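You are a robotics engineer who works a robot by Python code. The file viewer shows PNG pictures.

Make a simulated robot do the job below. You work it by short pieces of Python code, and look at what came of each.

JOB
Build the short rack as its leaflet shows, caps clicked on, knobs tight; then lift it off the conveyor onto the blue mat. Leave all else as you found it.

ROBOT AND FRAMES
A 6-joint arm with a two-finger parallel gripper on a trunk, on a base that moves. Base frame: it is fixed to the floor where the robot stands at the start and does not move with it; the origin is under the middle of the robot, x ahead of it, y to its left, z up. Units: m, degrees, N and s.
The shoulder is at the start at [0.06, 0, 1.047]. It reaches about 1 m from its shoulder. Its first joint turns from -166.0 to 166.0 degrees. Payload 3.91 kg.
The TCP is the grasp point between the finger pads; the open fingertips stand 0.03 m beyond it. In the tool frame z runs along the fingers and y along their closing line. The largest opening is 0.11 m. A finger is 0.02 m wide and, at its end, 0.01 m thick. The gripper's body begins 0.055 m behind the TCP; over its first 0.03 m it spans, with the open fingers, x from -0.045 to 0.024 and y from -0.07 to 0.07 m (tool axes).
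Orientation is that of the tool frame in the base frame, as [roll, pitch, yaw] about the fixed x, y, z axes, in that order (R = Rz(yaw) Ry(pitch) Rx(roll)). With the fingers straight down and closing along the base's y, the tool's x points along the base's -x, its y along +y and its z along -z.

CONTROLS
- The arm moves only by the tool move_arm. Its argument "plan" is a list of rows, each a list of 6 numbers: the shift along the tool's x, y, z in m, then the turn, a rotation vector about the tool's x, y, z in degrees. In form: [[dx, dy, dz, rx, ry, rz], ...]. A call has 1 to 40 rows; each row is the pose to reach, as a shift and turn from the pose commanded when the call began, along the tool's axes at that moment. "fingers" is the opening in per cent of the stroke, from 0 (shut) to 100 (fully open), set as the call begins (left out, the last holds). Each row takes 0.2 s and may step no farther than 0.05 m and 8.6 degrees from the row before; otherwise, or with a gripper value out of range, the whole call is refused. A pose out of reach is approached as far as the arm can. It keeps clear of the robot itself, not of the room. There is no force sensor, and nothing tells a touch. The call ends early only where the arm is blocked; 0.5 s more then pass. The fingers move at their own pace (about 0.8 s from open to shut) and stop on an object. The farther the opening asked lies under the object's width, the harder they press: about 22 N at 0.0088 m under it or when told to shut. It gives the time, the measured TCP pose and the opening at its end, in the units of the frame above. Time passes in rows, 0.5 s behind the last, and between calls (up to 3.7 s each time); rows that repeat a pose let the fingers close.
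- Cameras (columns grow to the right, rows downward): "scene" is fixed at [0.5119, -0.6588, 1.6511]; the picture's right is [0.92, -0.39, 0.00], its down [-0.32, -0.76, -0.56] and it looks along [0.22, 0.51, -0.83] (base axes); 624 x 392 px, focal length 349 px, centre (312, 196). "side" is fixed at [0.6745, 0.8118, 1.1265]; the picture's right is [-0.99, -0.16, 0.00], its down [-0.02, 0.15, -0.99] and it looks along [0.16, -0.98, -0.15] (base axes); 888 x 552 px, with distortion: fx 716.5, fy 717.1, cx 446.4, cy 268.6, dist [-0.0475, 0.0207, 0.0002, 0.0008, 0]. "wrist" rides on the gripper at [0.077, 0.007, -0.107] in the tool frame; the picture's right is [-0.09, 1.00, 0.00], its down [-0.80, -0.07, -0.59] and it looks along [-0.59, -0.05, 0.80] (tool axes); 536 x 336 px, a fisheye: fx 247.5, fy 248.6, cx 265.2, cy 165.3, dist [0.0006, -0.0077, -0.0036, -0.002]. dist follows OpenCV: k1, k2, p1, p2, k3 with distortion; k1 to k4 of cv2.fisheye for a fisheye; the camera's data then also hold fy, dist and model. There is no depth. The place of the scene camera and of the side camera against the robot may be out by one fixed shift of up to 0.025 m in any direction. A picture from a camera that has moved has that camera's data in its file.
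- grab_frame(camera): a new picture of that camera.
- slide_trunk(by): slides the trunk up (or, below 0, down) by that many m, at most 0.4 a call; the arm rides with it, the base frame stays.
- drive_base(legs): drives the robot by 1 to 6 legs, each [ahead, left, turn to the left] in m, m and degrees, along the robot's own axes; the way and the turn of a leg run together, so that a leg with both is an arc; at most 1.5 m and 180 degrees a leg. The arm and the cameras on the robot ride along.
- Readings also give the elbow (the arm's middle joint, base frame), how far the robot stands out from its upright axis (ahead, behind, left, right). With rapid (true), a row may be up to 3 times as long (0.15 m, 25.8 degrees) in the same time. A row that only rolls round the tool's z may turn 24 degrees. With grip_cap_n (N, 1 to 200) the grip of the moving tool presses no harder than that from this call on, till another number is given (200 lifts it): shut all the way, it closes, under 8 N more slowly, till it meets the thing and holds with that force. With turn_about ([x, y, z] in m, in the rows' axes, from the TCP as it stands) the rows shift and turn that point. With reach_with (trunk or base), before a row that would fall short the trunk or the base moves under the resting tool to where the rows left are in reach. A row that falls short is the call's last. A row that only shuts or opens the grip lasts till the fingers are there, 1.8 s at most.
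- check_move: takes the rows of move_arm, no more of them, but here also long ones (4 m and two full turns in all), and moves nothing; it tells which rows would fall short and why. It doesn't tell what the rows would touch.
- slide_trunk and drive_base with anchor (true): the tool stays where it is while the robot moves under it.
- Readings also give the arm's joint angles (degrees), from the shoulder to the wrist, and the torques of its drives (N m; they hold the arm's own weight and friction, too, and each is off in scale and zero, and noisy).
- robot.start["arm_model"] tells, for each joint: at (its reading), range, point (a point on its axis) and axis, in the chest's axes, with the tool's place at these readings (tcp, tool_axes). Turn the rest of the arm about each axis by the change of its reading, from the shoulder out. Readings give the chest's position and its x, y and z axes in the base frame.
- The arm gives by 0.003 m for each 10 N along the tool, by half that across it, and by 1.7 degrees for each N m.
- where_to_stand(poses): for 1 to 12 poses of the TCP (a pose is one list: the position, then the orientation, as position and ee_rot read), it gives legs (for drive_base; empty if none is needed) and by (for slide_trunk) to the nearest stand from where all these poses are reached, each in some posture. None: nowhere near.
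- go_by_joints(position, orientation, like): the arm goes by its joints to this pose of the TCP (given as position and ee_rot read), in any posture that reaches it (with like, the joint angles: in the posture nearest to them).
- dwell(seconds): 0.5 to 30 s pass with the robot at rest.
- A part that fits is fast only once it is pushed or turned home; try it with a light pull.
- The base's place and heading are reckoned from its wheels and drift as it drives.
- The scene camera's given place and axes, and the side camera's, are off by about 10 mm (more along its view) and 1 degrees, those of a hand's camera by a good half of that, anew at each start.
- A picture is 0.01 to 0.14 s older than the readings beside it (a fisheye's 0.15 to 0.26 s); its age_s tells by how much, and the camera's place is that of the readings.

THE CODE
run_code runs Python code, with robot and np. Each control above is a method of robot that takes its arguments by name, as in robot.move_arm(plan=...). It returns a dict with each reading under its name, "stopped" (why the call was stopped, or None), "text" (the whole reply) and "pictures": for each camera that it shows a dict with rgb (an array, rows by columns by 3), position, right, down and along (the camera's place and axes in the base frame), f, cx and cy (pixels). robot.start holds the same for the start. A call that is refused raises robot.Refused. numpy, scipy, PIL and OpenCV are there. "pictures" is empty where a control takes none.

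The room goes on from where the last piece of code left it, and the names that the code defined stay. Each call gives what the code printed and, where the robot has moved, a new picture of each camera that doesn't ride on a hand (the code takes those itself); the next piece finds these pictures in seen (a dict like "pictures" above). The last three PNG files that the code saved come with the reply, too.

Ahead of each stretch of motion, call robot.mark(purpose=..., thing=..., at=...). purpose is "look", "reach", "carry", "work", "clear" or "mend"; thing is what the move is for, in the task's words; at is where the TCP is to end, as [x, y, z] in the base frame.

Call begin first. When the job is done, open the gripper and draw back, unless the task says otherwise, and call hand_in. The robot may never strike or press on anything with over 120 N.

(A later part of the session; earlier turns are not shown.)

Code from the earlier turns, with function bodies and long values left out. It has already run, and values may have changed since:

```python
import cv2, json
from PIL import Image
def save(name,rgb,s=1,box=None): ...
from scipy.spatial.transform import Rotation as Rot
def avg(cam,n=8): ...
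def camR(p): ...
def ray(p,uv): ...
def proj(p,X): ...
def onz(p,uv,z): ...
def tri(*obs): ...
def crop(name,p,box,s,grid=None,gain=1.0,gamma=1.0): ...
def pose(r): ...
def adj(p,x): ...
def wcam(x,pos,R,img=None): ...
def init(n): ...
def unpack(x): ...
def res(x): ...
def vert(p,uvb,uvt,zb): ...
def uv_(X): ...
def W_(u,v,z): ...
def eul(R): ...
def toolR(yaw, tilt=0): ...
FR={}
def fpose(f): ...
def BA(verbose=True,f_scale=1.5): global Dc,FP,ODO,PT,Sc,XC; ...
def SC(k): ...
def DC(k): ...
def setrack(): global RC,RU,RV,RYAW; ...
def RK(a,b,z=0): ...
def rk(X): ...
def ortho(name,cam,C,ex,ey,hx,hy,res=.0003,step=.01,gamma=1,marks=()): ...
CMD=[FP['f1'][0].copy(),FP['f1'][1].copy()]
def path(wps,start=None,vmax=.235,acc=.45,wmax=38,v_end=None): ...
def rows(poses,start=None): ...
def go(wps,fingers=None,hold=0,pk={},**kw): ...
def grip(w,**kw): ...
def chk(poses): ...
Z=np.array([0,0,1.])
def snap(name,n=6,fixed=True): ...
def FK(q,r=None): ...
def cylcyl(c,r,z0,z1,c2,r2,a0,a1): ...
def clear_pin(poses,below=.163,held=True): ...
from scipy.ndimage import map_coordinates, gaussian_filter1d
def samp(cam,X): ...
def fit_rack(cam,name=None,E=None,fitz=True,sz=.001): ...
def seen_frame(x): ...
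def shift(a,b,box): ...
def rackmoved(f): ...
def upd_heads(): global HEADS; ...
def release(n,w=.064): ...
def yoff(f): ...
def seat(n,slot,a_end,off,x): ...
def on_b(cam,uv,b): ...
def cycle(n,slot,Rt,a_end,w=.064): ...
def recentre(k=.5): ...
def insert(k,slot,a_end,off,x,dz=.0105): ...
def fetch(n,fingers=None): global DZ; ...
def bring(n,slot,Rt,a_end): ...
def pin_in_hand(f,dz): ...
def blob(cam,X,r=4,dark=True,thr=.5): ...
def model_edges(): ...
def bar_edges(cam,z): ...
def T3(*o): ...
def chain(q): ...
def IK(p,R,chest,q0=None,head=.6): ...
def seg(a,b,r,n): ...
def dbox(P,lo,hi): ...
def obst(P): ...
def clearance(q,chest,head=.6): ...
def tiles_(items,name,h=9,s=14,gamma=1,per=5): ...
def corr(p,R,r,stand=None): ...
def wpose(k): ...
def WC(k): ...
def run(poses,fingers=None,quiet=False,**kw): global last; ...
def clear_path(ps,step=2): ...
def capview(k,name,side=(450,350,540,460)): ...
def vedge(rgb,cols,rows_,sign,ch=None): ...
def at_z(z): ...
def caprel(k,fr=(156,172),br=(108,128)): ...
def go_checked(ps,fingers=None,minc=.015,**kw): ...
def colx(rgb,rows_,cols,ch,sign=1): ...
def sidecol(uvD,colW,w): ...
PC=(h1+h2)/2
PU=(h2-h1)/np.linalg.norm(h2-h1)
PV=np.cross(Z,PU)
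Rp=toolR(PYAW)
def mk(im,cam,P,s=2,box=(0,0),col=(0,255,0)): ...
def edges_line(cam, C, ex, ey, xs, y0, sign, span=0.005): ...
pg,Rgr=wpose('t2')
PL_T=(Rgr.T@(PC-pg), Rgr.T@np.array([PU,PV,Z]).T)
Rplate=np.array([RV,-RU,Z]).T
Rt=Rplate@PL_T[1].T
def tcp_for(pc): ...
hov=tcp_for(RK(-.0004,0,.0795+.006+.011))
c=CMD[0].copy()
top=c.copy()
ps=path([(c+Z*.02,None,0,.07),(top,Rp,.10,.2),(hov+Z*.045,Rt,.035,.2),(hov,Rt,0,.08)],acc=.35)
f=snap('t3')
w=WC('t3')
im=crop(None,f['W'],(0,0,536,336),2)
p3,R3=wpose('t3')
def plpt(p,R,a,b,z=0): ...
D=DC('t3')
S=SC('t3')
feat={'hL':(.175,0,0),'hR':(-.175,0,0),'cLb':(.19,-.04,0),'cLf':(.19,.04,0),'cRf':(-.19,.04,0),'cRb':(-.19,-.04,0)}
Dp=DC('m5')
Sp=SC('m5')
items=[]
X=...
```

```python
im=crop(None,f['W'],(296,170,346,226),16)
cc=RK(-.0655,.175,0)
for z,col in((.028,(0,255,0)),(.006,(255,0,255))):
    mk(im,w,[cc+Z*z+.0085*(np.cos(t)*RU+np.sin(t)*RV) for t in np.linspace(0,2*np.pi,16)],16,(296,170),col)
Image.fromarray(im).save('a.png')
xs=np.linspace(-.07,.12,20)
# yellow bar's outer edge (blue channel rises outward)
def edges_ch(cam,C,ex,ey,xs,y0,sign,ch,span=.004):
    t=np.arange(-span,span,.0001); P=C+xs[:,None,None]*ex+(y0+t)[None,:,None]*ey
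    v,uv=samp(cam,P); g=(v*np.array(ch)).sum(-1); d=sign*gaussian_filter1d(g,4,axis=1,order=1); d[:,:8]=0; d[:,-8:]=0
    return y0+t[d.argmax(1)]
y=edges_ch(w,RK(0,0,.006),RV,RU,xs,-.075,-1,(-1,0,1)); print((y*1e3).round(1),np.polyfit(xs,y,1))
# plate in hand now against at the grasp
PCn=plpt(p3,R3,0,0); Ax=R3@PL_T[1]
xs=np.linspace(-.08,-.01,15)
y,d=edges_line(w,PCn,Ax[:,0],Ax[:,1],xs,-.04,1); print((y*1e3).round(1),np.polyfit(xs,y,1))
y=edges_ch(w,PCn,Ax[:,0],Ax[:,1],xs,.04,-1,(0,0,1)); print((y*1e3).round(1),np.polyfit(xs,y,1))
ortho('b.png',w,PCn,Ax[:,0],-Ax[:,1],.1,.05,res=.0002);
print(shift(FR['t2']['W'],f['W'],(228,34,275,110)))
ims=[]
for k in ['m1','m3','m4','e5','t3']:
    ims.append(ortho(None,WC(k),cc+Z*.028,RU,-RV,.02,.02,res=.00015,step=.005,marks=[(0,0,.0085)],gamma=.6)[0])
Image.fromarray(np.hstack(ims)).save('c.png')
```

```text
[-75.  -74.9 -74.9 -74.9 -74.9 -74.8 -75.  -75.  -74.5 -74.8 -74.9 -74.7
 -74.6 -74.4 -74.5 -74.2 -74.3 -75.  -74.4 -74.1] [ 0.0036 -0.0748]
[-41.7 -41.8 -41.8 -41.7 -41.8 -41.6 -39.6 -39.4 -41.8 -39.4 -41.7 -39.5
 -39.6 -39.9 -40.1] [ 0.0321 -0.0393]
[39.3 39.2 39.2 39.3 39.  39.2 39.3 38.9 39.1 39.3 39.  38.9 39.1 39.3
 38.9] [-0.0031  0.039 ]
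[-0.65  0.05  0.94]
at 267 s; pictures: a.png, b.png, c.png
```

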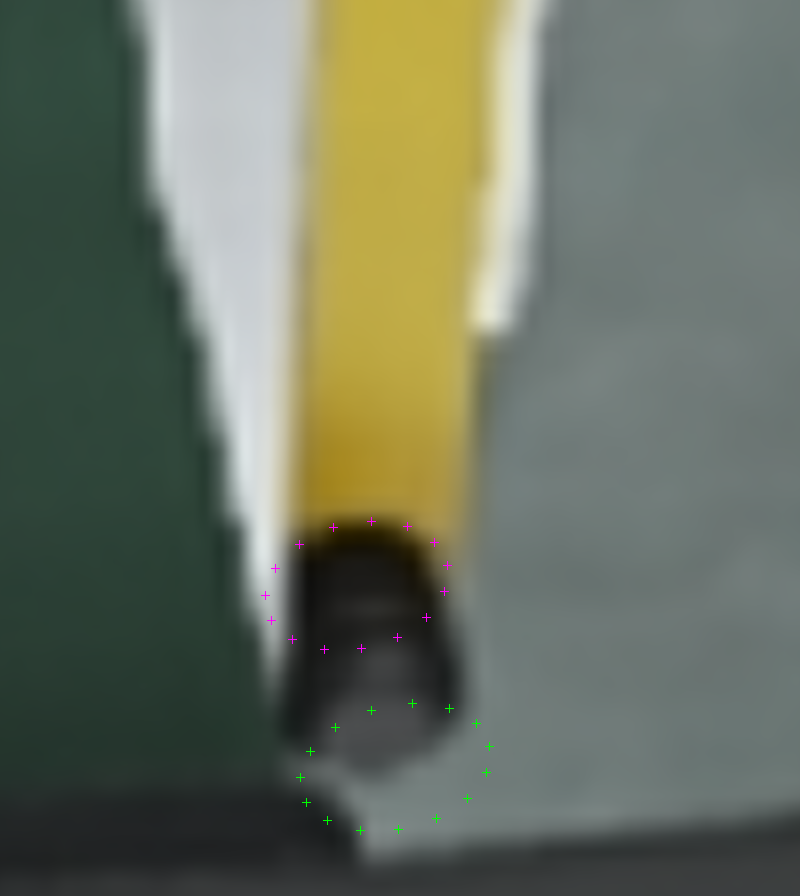

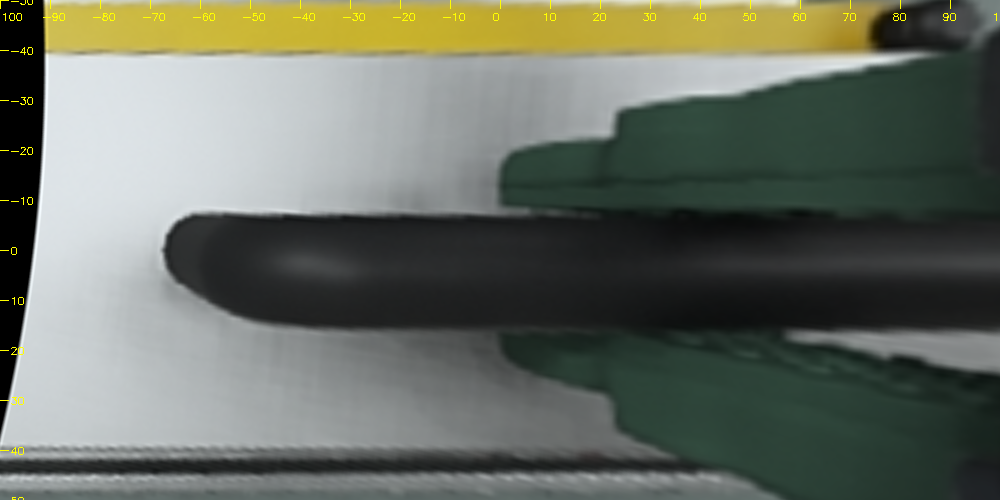

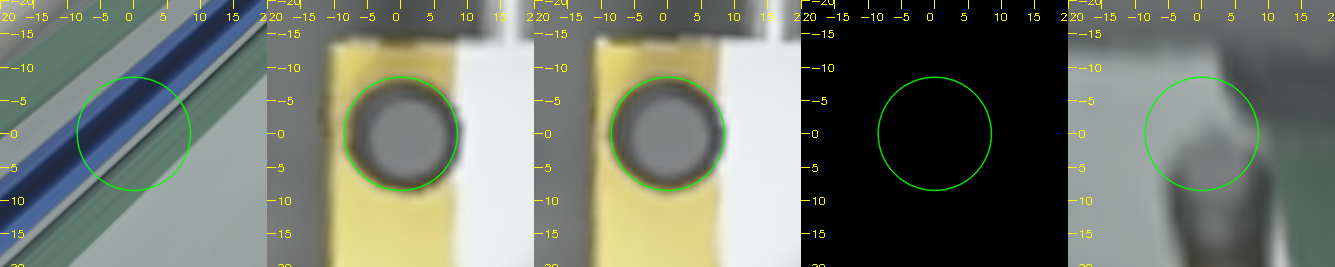

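```python
ims=[]
ims.append(ortho(None,S,RK(0,-.19,0),RU,-RV,.08,.025,res=.00025,marks=[(-.075,0),(.07,0),(0,0),(.04,0),(-.04,0)])[0])
ims.append(ortho(None,SC('d2'),RK(0,-.19,0),RU,-RV,.08,.025,res=.00025,marks=[(-.075,0),(.07,0),(0,0),(.04,0),(-.04,0)])[0])
E0=plpt(p3,R3,-.19,0)
ims.append(ortho(None,S,E0,RU,-RV,.08,.025,res=.00025,marks=[(-.04,0),(.04,0),(0,0),(0,-.015,.005)])[0])
ims.append(ortho(None,SC('m5'),PC-PV*.04,PU,-PV,.08,.025,res=.00025,marks=[(-.04,0),(.04,0),(0,0)])[0])
Image.fromarray(np.vstack(ims)).save('a.png')
# cap top by two cameras
crop('b.png',f['D'],(470,395,530,455),12,5)
print(proj(D,np.array([cc+Z*z for z in(0,.006,.022,.025,.028)])))
```

```text
[[495.1379 440.0943]
 [495.2439 432.5939]
 [495.5267 412.4585]
 [495.5798 408.6614]
 [495.6328 404.8575]]
at 267 s; pictures: a.png, b.png
```

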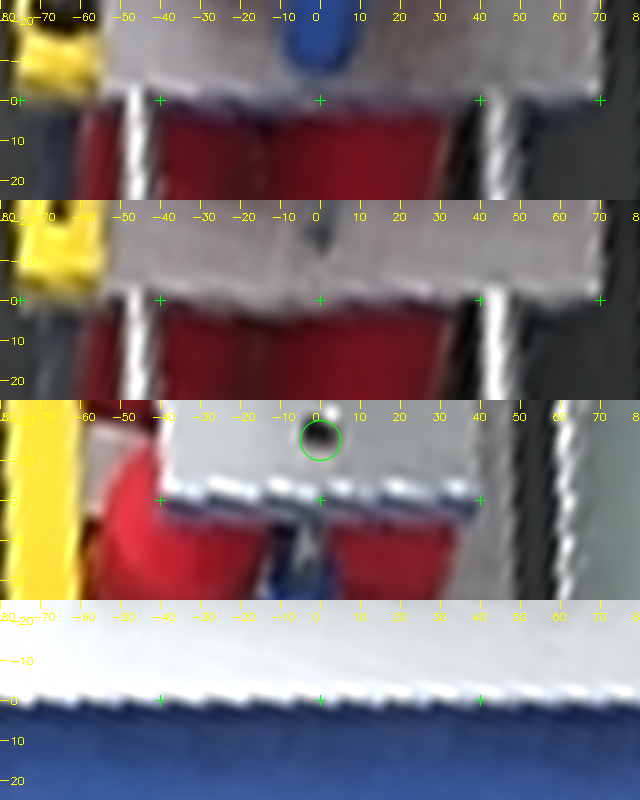

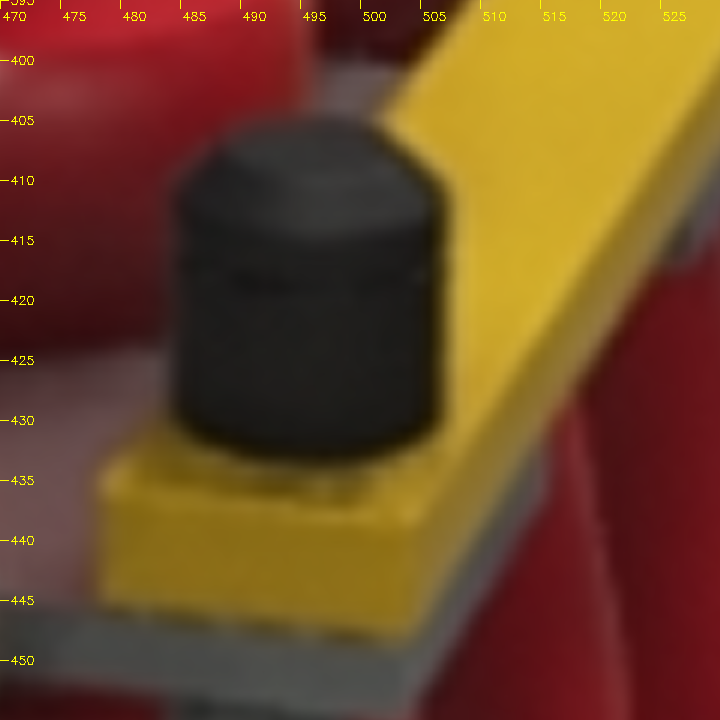

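```python
im=crop(None,f['W'],(300,194,340,226),24,gamma=.7)
def capsil(cam,c0):
    t=np.linspace(0,2*np.pi,60); P=[]
    for z,r in((.008,.0085),(.009,.009),(.022,.009),(.026,.0058)):
        P+=[c0+Z*z+r*(np.cos(x)*RU+np.sin(x)*RV) for x in t]
    uv=proj(cam,np.array(P)).astype(np.float32); return cv2.convexHull(uv)[:,0]
for db,col in((0,(0,255,0)),(-.002,(255,0,255))):
    h=capsil(w,cc+RV*db); cv2.polylines(im,[((h-[300,194])*24).astype(np.int32)],True,col,1)
Image.fromarray(im).save('a.png')
# the same cap in earlier frames, for its true place
ims=[]
for k in ['m3','m4','m5','c14']:
    wk=WC(k); uv=proj(wk,(cc+Z*.017)[None])[0]; x0,y0=int(uv[0])-18,int(uv[1])-18
    i2=crop(None,wk,(x0,y0,x0+36,y0+36),9,gamma=.7); h=capsil(wk,cc); cv2.polylines(i2,[((h-[x0,y0])*9).astype(np.int32)],True,(0,255,0),1); ims.append(i2)
Image.fromarray(np.hstack(ims)).save('b.png')
```

```text
at 267 s; pictures: a.png, b.png
```

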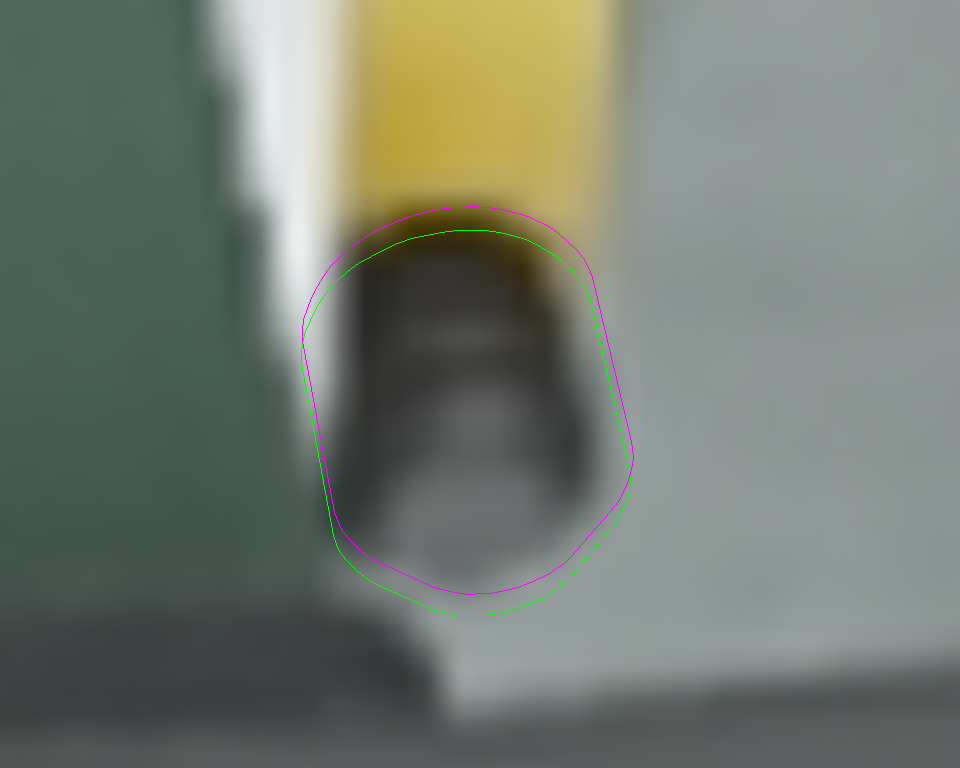

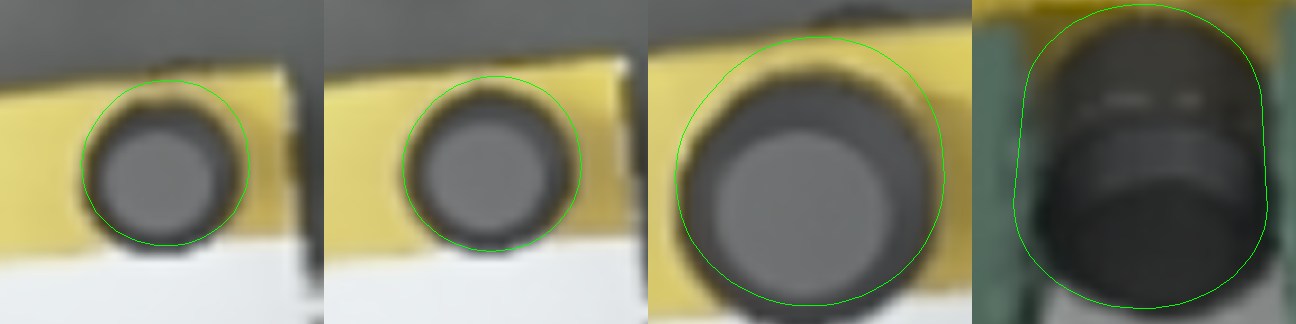

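```python
Rc=Rot.from_euler('z',.21,degrees=True).as_matrix()@CMD[1]
c=CMD[0]+.00195*RU+.0007*RV
go([(c-Z*.002,Rc,.001,.03),(c-Z*.0055,Rc,0,.03)])
f=snap('t4'); w=WC('t4'); D=DC('t4'); S=SC('t4'); p4,R4=wpose('t4')
def platecheck(k,name='a.png'):
    p,R=wpose(k); D=DC(k); items=[]
    for kk in['hL','hR','cLb','cLf','cRf']:
        X=plpt(p,R,*feat[kk]); print(kk,rk(X),proj(D,X[None])[0]); items.append(('D'+kk,D,proj(D,X[None])[0]))
    tiles_(items,name,h=10,s=14,per=5)
platecheck('t4')
im=crop(None,f['W'],(300,194,340,226),24,gamma=.7)
for db,col in((0,(0,255,0)),(-.002,(255,0,255))):
    h=capsil(w,cc+RV*db); cv2.polylines(im,[((h-[300,194])*24).astype(np.int32)],True,col,1)
Image.fromarray(im).save('b.png')
crop('c.png',f['D'],(340,230,590,420),4,20)
```

```text
t 267.9 n 2 rk [ 0.0009 -0.0002  0.1381] err mm [-0.8 -0.3 -1.2] deg [ 0.34 -0.04  0.05] gap 0.0153 q [-1.8, 14.6, 0.0, 102.1, 0.1, 63.4, -79.0] tq [-2.23, -20.96, -0.52, -11.86, -2.0, 0.04, 0.16] trunk 0.078
hL [-0.0006  0.1749  0.0907] [415.1522 317.9504]
hR [ 0.001  -0.1751  0.0889] [513.8534 264.003 ]
cLb [0.0393 0.1901 0.0907] [359.6992 318.2211]
cLf [-0.0407  0.1897  0.0908] [459.0548 325.388 ]
cRf [-0.0389 -0.1903  0.0888] [548.1651 263.9392]
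at 268 s; pictures: scene, side, a.png, b.png, c.png
```

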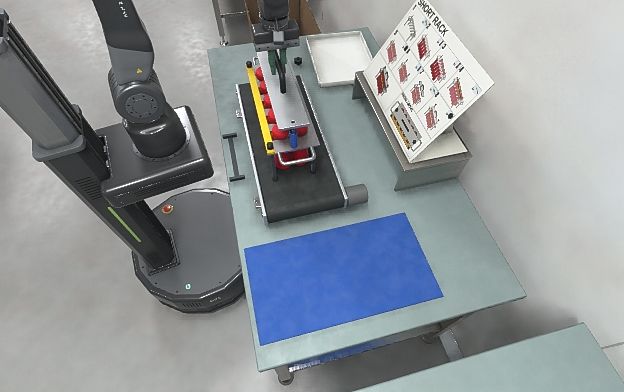

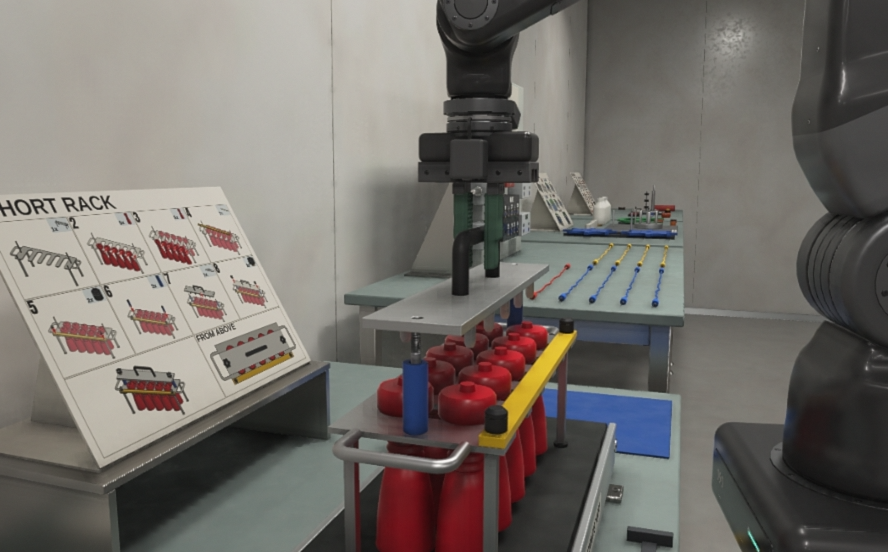

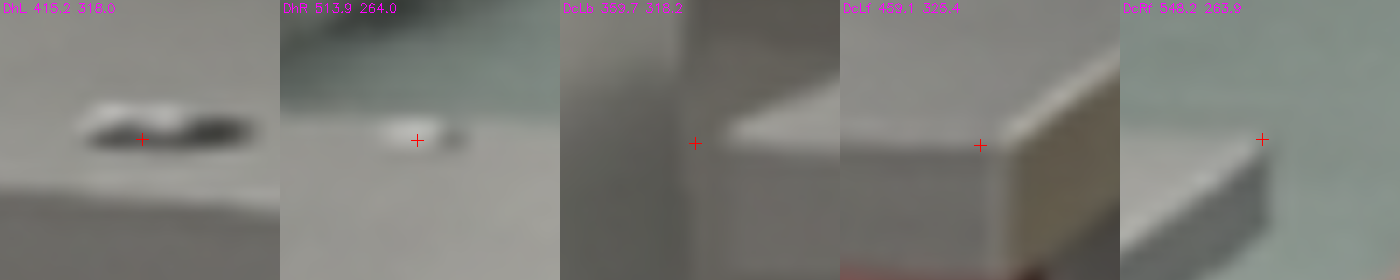

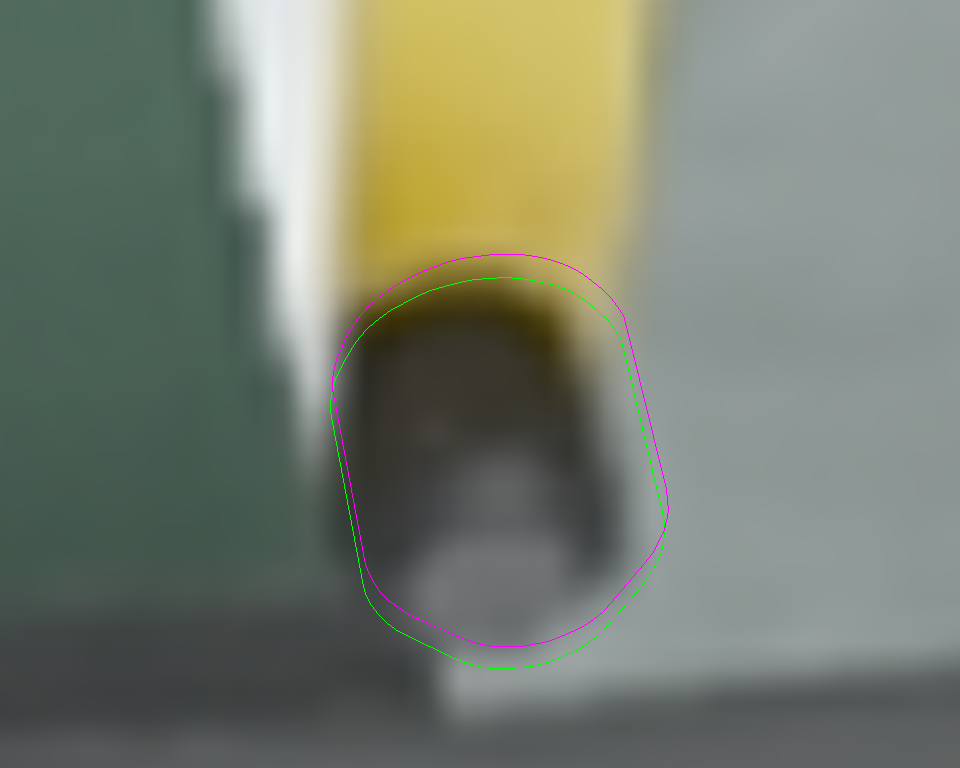

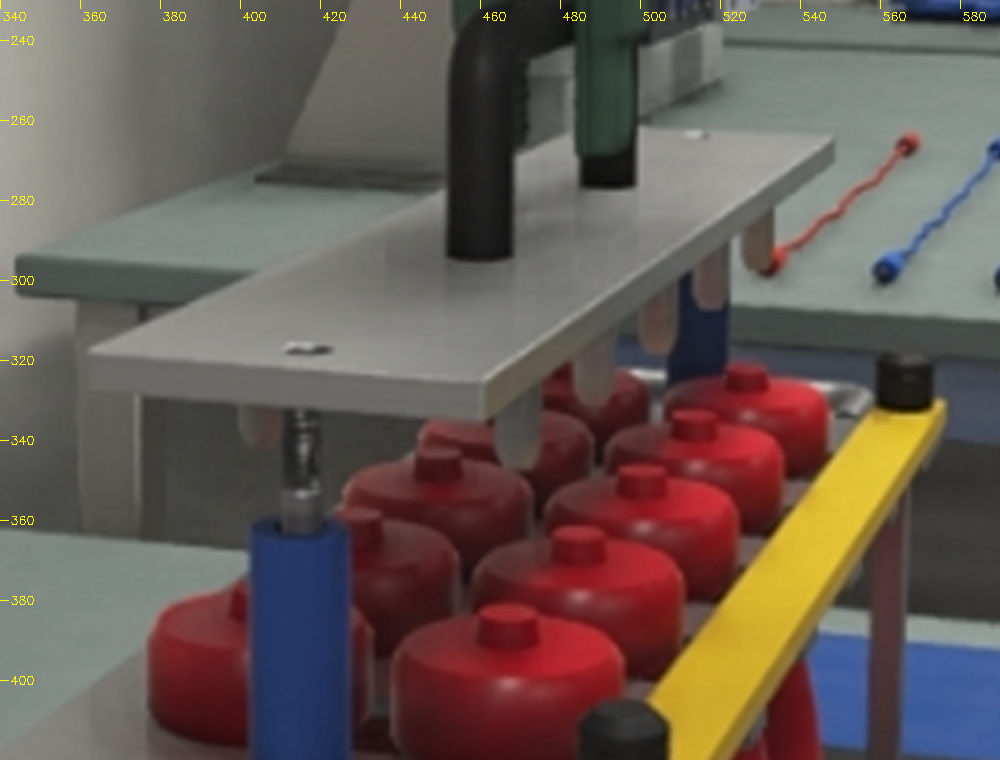

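```python
Rc=Rot.from_euler('z',-.24,degrees=True).as_matrix()@CMD[1]
c=CMD[0]+.00015*RU
ps=[(c-Z*.0005,Rc),(c-Z*.001,Rc),(c-Z*.0025,Rc),(c-Z*.0045,Rc),(c-Z*.007,Rc),(c-Z*.009,Rc)]
run(ps)
f=snap('t5'); rackmoved(f)
platecheck('t5')
crop('c.png',f['D'],(340,230,590,420),4,20)
```

```text
t 269.4 n 6 rk [-0.0006  0.0004  0.13  ] err mm [-2.3  0.6 -0.3] deg [ 0.25  0.08 -0.11] gap 0.0153 q [-1.8, 15.3, 0.0, 102.7, 0.1, 62.1, -78.5] tq [-1.67, -20.71, -0.6, -11.33, -1.75, 0.03, 0.14] trunk 0.078
rack shift px: legL [ 0.46 -5.17  0.94] footR [0.22 0.01 0.98] scene handleR [0.04 0.03 0.98] scene foot [-0.17 -0.05  0.83]
hL [-0.0006  0.1748  0.0826] [415.2357 328.1684]
hR [-0.0013 -0.1752  0.0811] [515.5835 270.2907]
cLb [0.0394 0.1897 0.0826] [359.9366 328.4446]
cLf [-0.0406  0.1899  0.0827] [458.8079 336.1456]
cRf [-0.0413 -0.1901  0.0811] [549.9143 270.2061]
at 269 s; pictures: scene, side, a.png, c.png
```

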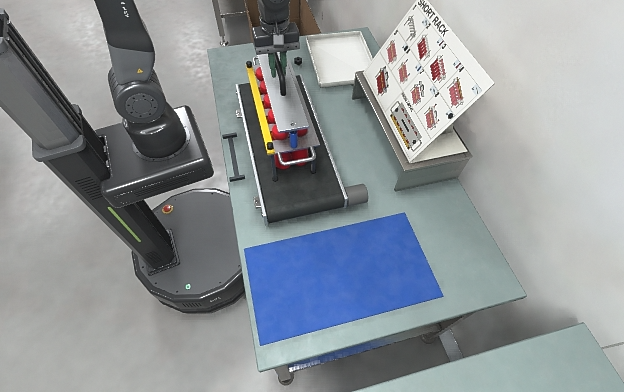

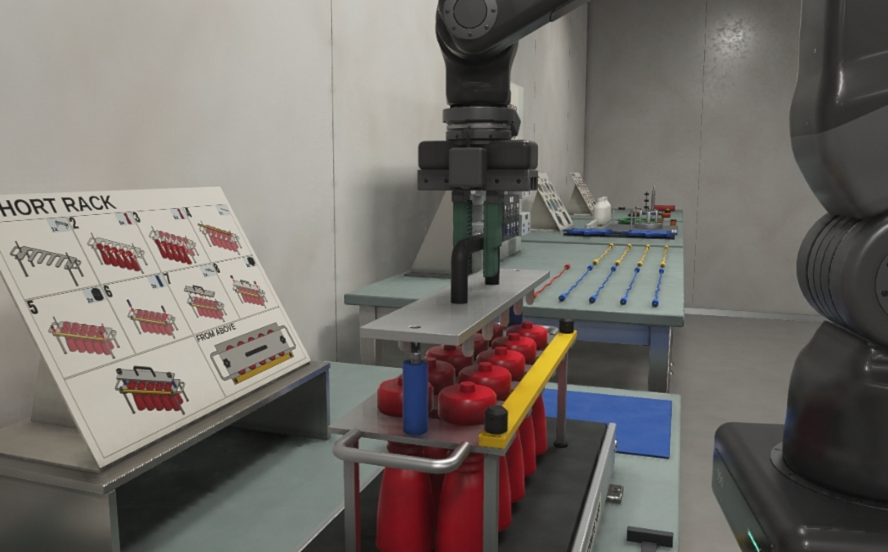

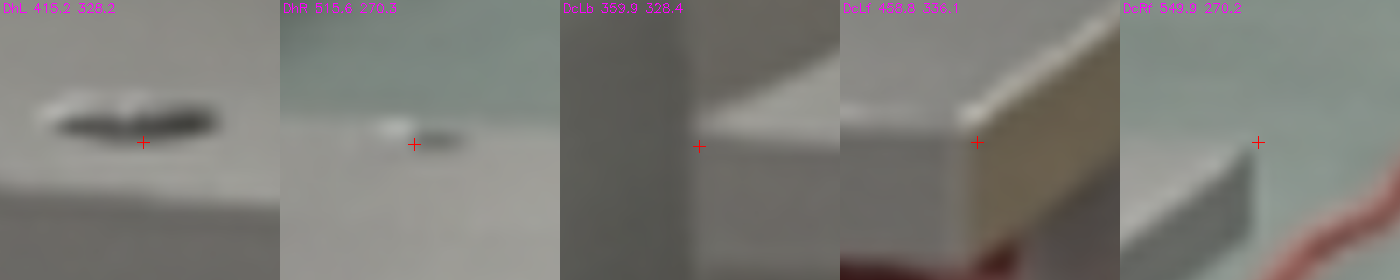

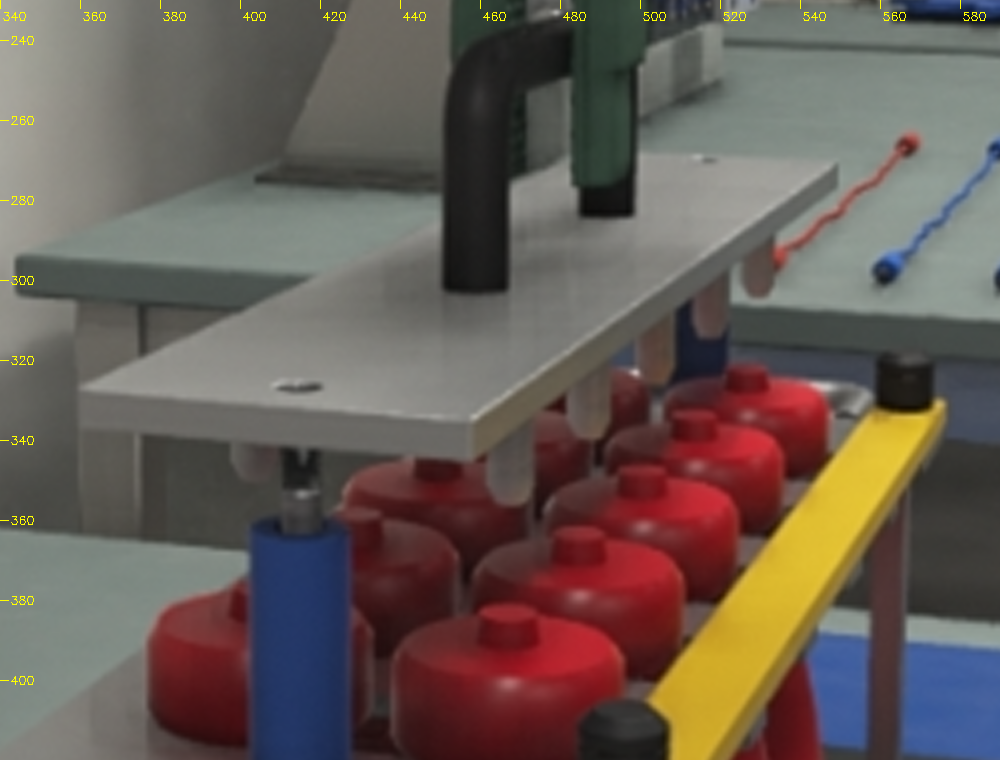

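```python
go([(CMD[0]-Z*.0185,None,0,.025)])
f=snap('t6'); rackmoved(f)
platecheck('t6')
crop('c.png',f['D'],(340,240,590,450),4,20)
```

```text
t 270.5 n 4 rk [-0.0005 -0.0002  0.1158] err mm [-2.3 -0.   4. ] deg [-0.09 -0.17 -0.21] gap 0.0153 q [-2.0, 16.6, 0.0, 104.0, -0.3, 59.3, -78.1] tq [-1.87, -13.36, -0.53, -5.51, -0.38, -0.01, 0.11] trunk 0.078
rack shift px: legL [ 0.48 -5.34  0.94] footR [0.19 0.02 0.98] scene handleR [0.05 0.04 0.98] scene foot [-0.2  -0.04  0.83]
hL [0.0002 0.1749 0.0679] [414.2979 346.6673]
hR [-0.001  -0.1751  0.0685] [515.1738 280.4214]
cLb [0.0403 0.1897 0.068 ] [359.2358 346.8369]
cLf [-0.0397  0.19    0.0677] [457.5753 355.9211]
cRf [-0.041  -0.19    0.0684] [549.4443 280.4025]
at 271 s; pictures: scene, side, a.png, c.png
```

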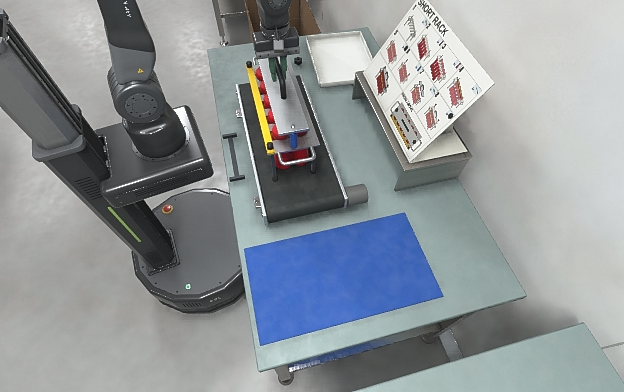

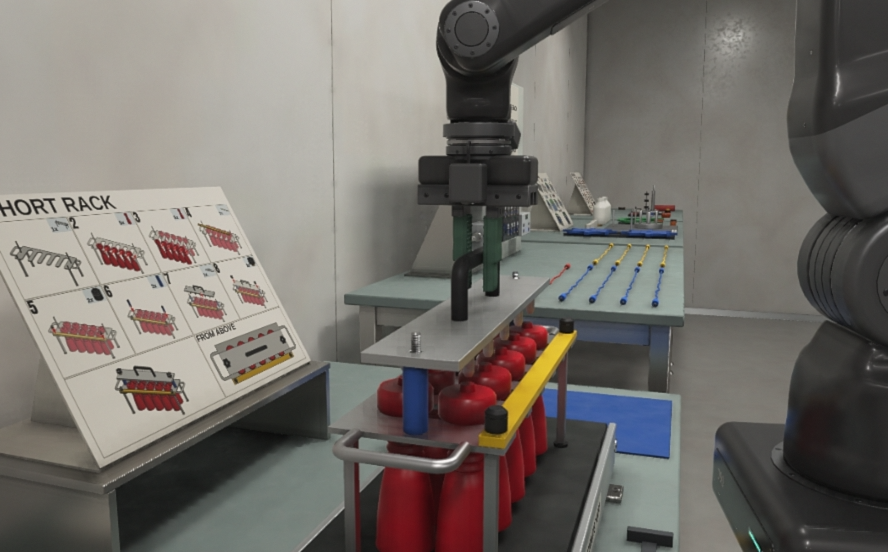

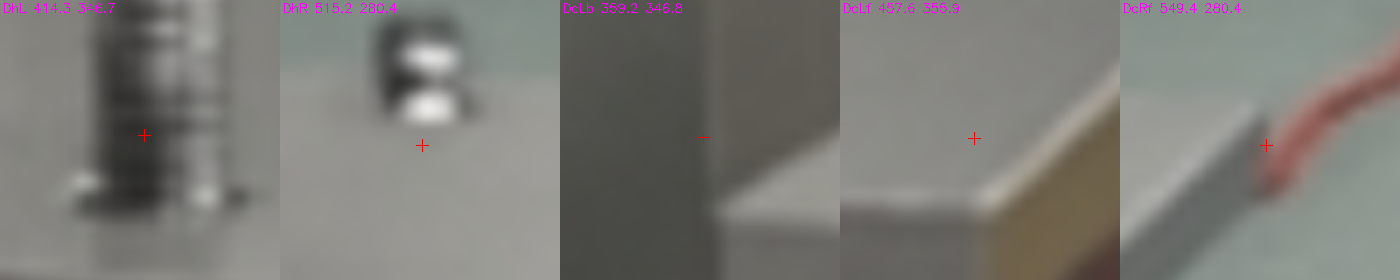

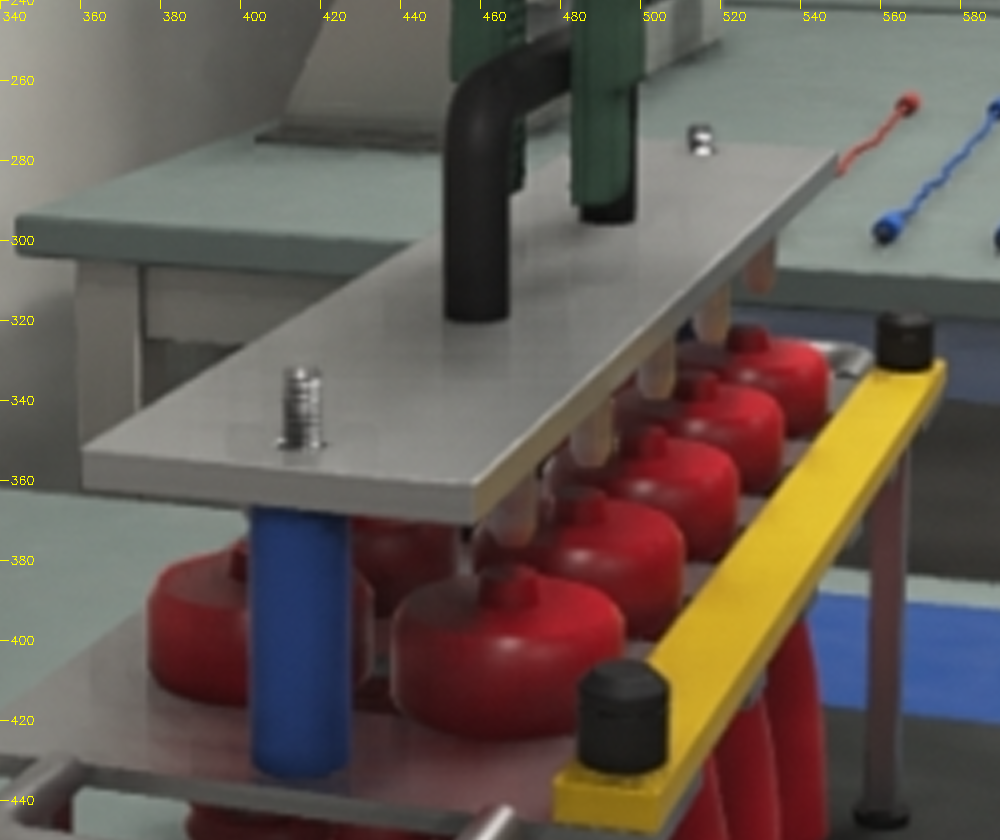

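```python
f=snap('t6b',n=12); D=DC('t6b'); w=WC('t6b'); S=SC('t6b')
a=crop(None,D,(500,264,530,286),20); b=crop(None,D,(400,338,430,360),20)
s_=crop(None,S,(278,116,308,138),20); s2=crop(None,SC('m5'),(278,116,308,138),20)
Image.fromarray(np.vstack([np.hstack([a,b]),np.hstack([s_,s2])])).save('a.png')
im=crop(None,f['W'],(304,200,344,232),24,gamma=.7)
for db,col in((0,(0,255,0)),(-.002,(255,0,255))):
    h=capsil(w,cc+RV*db); cv2.polylines(im,[((h-[304,200])*24).astype(np.int32)],True,col,1)
Image.fromarray(im).save('b.png')
ims=[ortho(None,S,RK(0,-.19,.0718),RU,-RV,.06,.03,res=.0002,marks=[(-.0406,0),(.0394,0),(0,0),(-.0006,-.015,.005)])[0],
ortho(None,SC('t5'),RK(0,-.19,.0813),RU,-RV,.06,.03,res=.0002,marks=[(-.0406,0),(.0394,0),(0,0),(-.0006,-.015,.005)])[0]]
Image.fromarray(np.vstack(ims)).save('c.png')
print(on_b(D,(549.0,277.8),-.19),on_b(D,(458.6,361),.19),on_b(D,(458.6,371),.19))
```

```text
[-0.0404 -0.19    0.0716] [-0.0406  0.19    0.0639] [-0.0406  0.19    0.0563]
at 271 s; pictures: a.png, b.png, c.png
```

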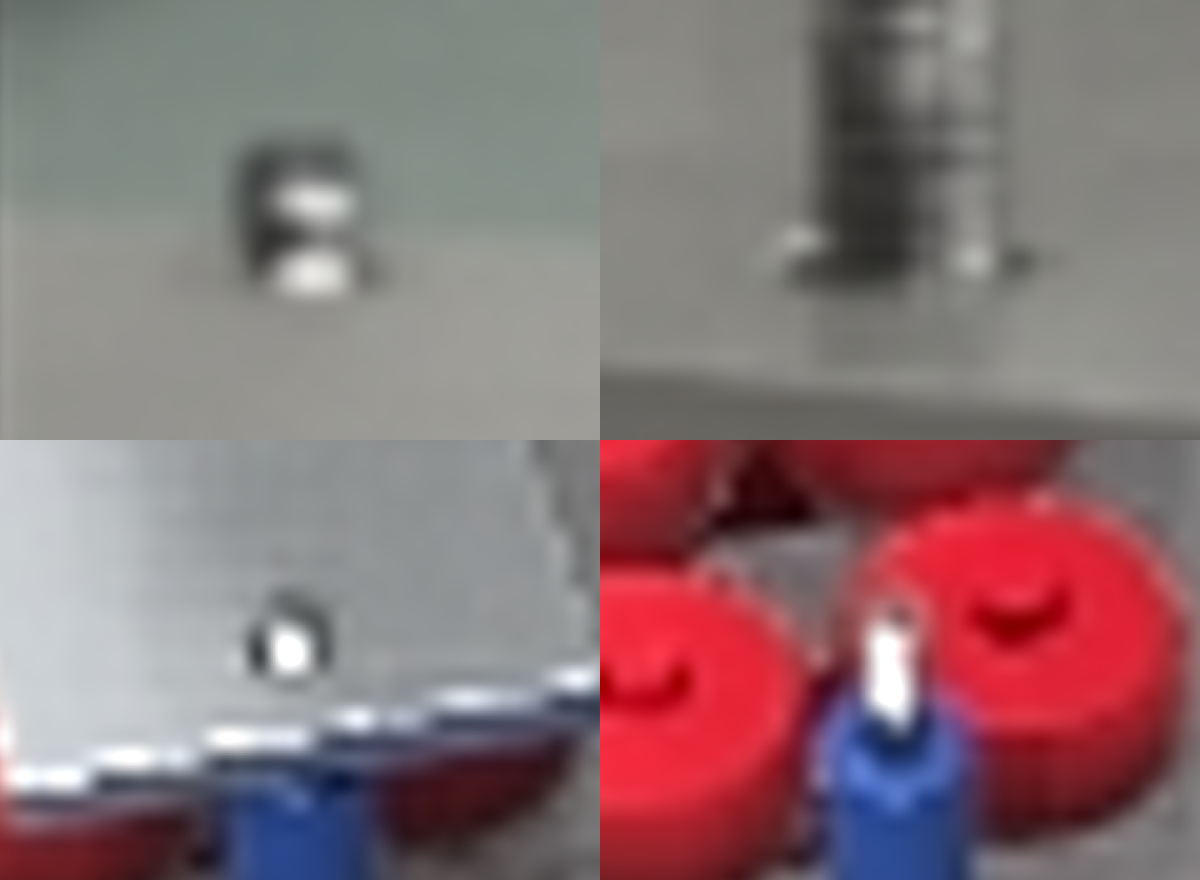

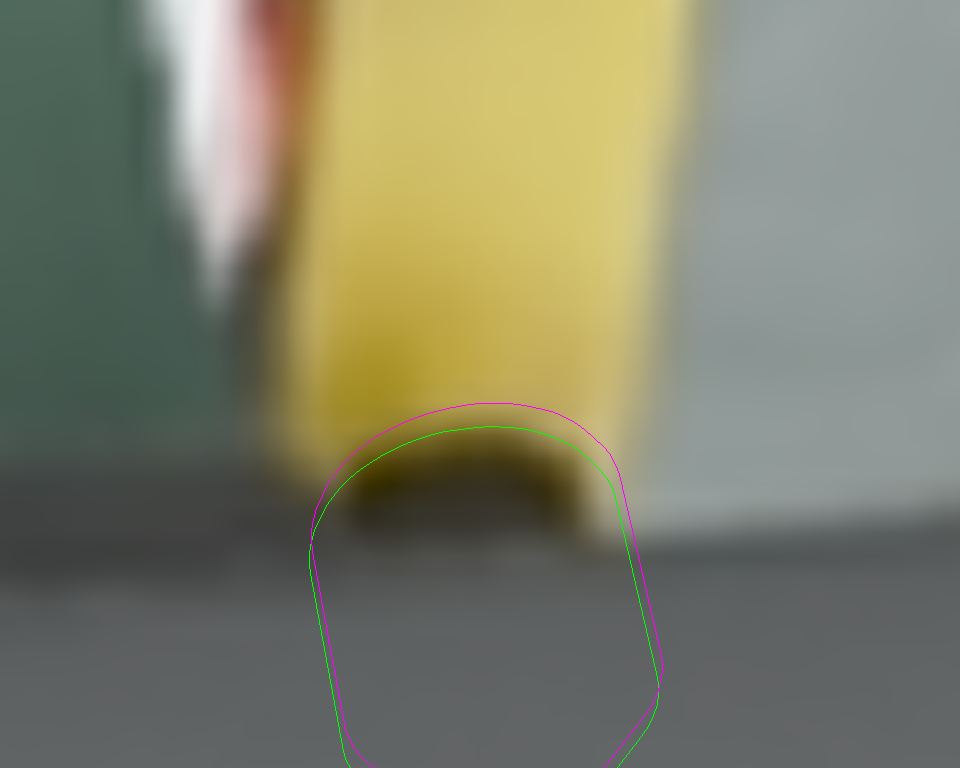

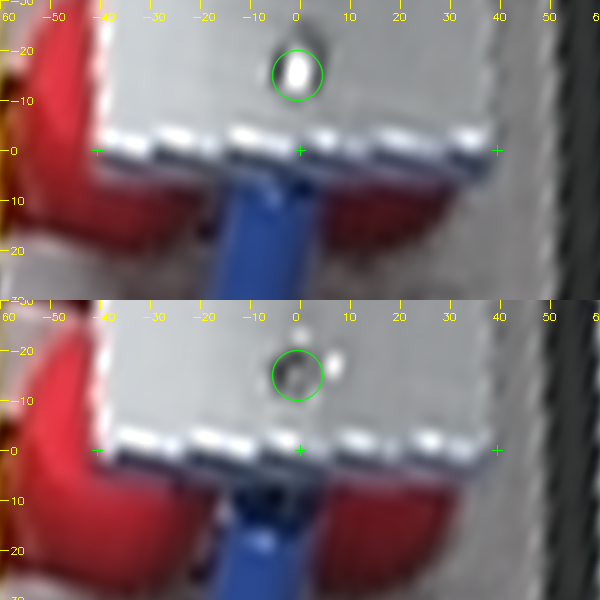

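```python
robot.mark(purpose='work',thing='top plate',at=tcp_for(RK(0,0,.064)).tolist())
c=CMD[0].copy(); R_=CMD[1]
run([(c+Z*.002,R_),(c+Z*.003+RV*.0007,R_),(c+Z*.003+RV*.0013,R_),(c+Z*.002+RV*.0013,R_),(c+Z*.001+RV*.0013,R_)])
f=snap('t7'); rackmoved(f)
platecheck('t7')
crop('c.png',f['D'],(340,240,590,450),4,20)
```

```text
t 271.8 n 5 rk [-0.0005 -0.0002  0.1158] err mm [-2.5 -1.3  3. ] deg [-0.07 -0.07 -0.21] gap 0.0153 q [-2.0, 16.6, 0.0, 104.0, -0.2, 59.5, -78.1] tq [-1.92, -12.95, -0.48, -4.89, -0.38, -0.02, 0.08] trunk 0.078
rack shift px: legL [ 0.5  -5.27  0.94] footR [ 0.21 -0.    0.98] scene handleR [0.06 0.05 0.98] scene foot [-0.21 -0.05  0.83]
hL [0.0001 0.1749 0.0679] [414.3941 346.6306]
hR [-0.001  -0.1751  0.0684] [515.2069 280.4971]
cLb [0.0402 0.1898 0.068 ] [359.3276 346.8623]
cLf [-0.0398  0.19    0.0678] [457.685 355.804]
cRf [-0.0411 -0.19    0.0683] [549.4783 280.439 ]
at 272 s; pictures: scene, side, a.png, c.png
```

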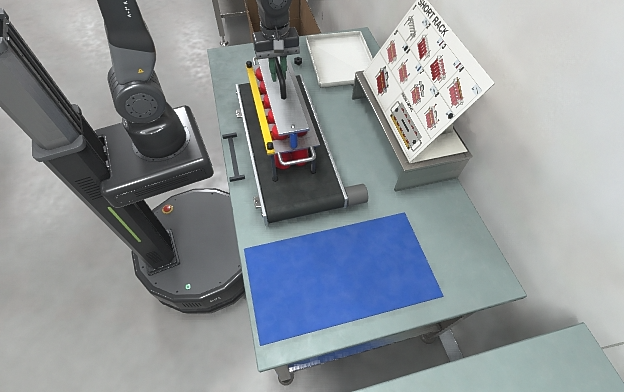

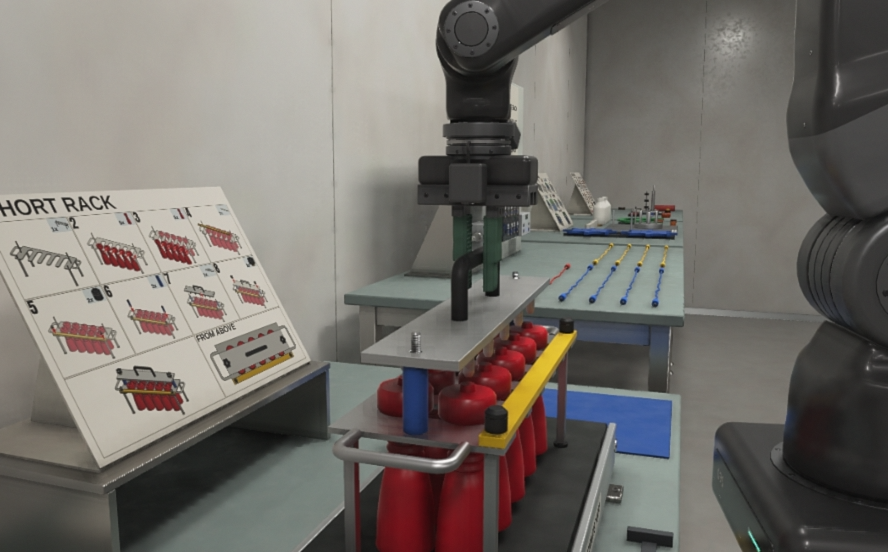

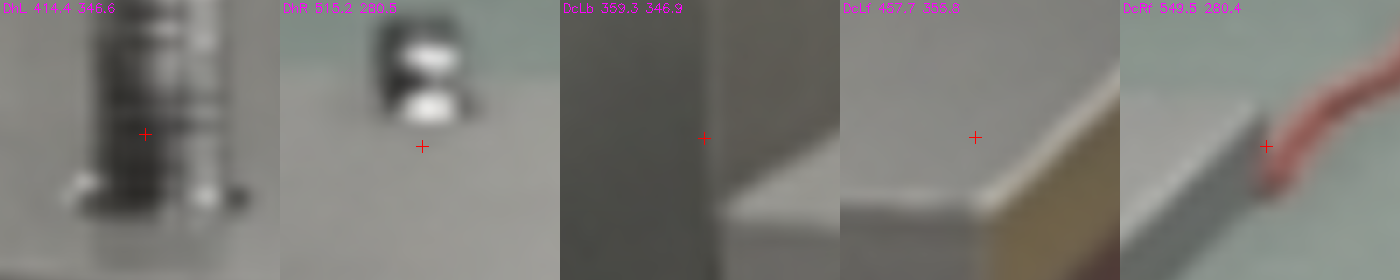

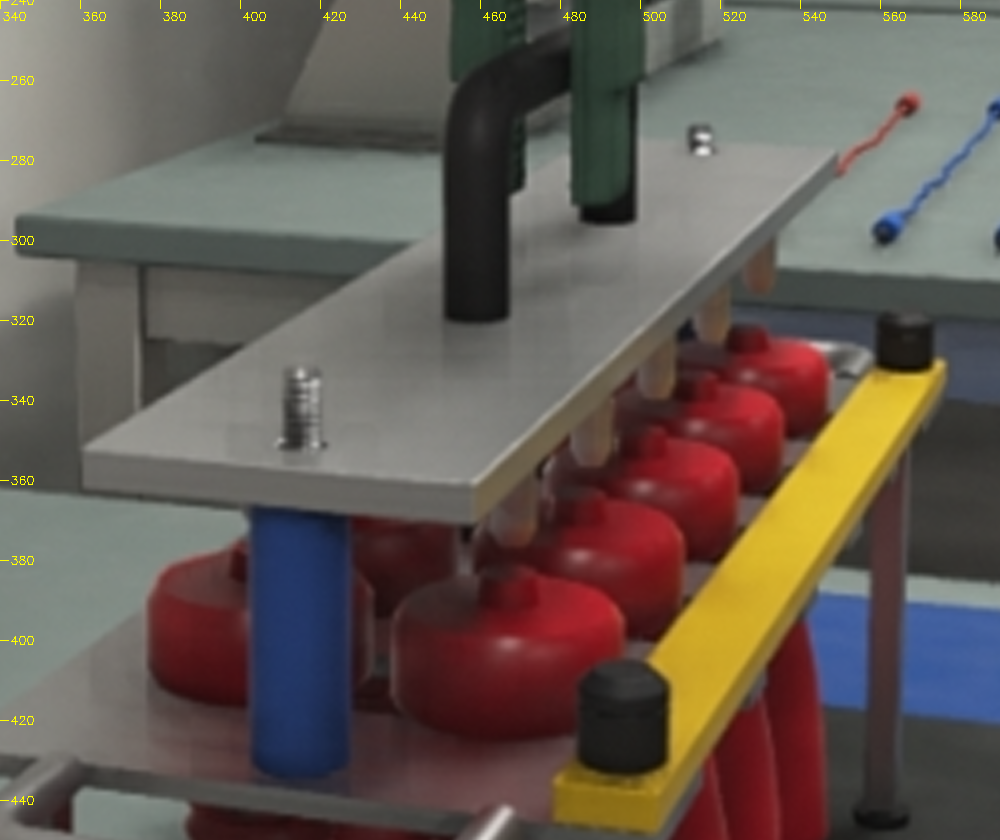

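```python
robot.mark(purpose='mend',thing='top plate',at=tcp_for(RK(0,0,.064)).tolist())
c=CMD[0]-RV*.0013+Z*.010
Rl=Rot.from_rotvec(RU*1.1,degrees=True).as_matrix()@CMD[1]   # about +u: the left end rises, the right end sinks
go([(CMD[0]-RV*.001+Z*.006,None,.002,.03),(c,Rl,0,.03)])
f=snap('t8'); rackmoved(f)
platecheck('t8'); w=WC('t8')
im=crop(None,f['W'],(304,196,344,228),24,gamma=.7)
for db,col in((0,(0,255,0)),(-.002,(255,0,255))):
    h=capsil(w,cc+RV*db); cv2.polylines(im,[((h-[304,196])*24).astype(np.int32)],True,col,1)
Image.fromarray(im).save('b.png')
crop('c.png',f['D'],(340,240,590,450),4,20)
```

```text
t 272.9 n 3 rk [ 0.0006 -0.0017  0.1227] err mm [-1.4 -1.7 -0.1] deg [ 0.24 -0.02 -0.01] gap 0.0153 q [-0.9, 16.0, 0.0, 103.2, 1.4, 60.6, -80.2] tq [-1.31, -20.83, -0.51, -11.26, -2.3, -0.01, 0.12] trunk 0.078
rack shift px: legL [ 0.5  -5.27  0.94] footR [ 0.2  -0.01  0.98] scene handleR [0.06 0.05 0.98] scene foot [-0.21  0.    0.83]
hL [0.001  0.1739 0.0779] [413.812  333.7293]
hR [ 0.0005 -0.176   0.0697] [514.1676 279.3259]
cLb [0.041  0.1888 0.0783] [358.7079 333.5545]
cLf [-0.039   0.1889  0.0782] [457.1705 341.6733]
cRf [-0.0395 -0.191   0.0693] [548.378  279.5138]
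at 273 s; pictures: scene, side, a.png, b.png, c.png
```

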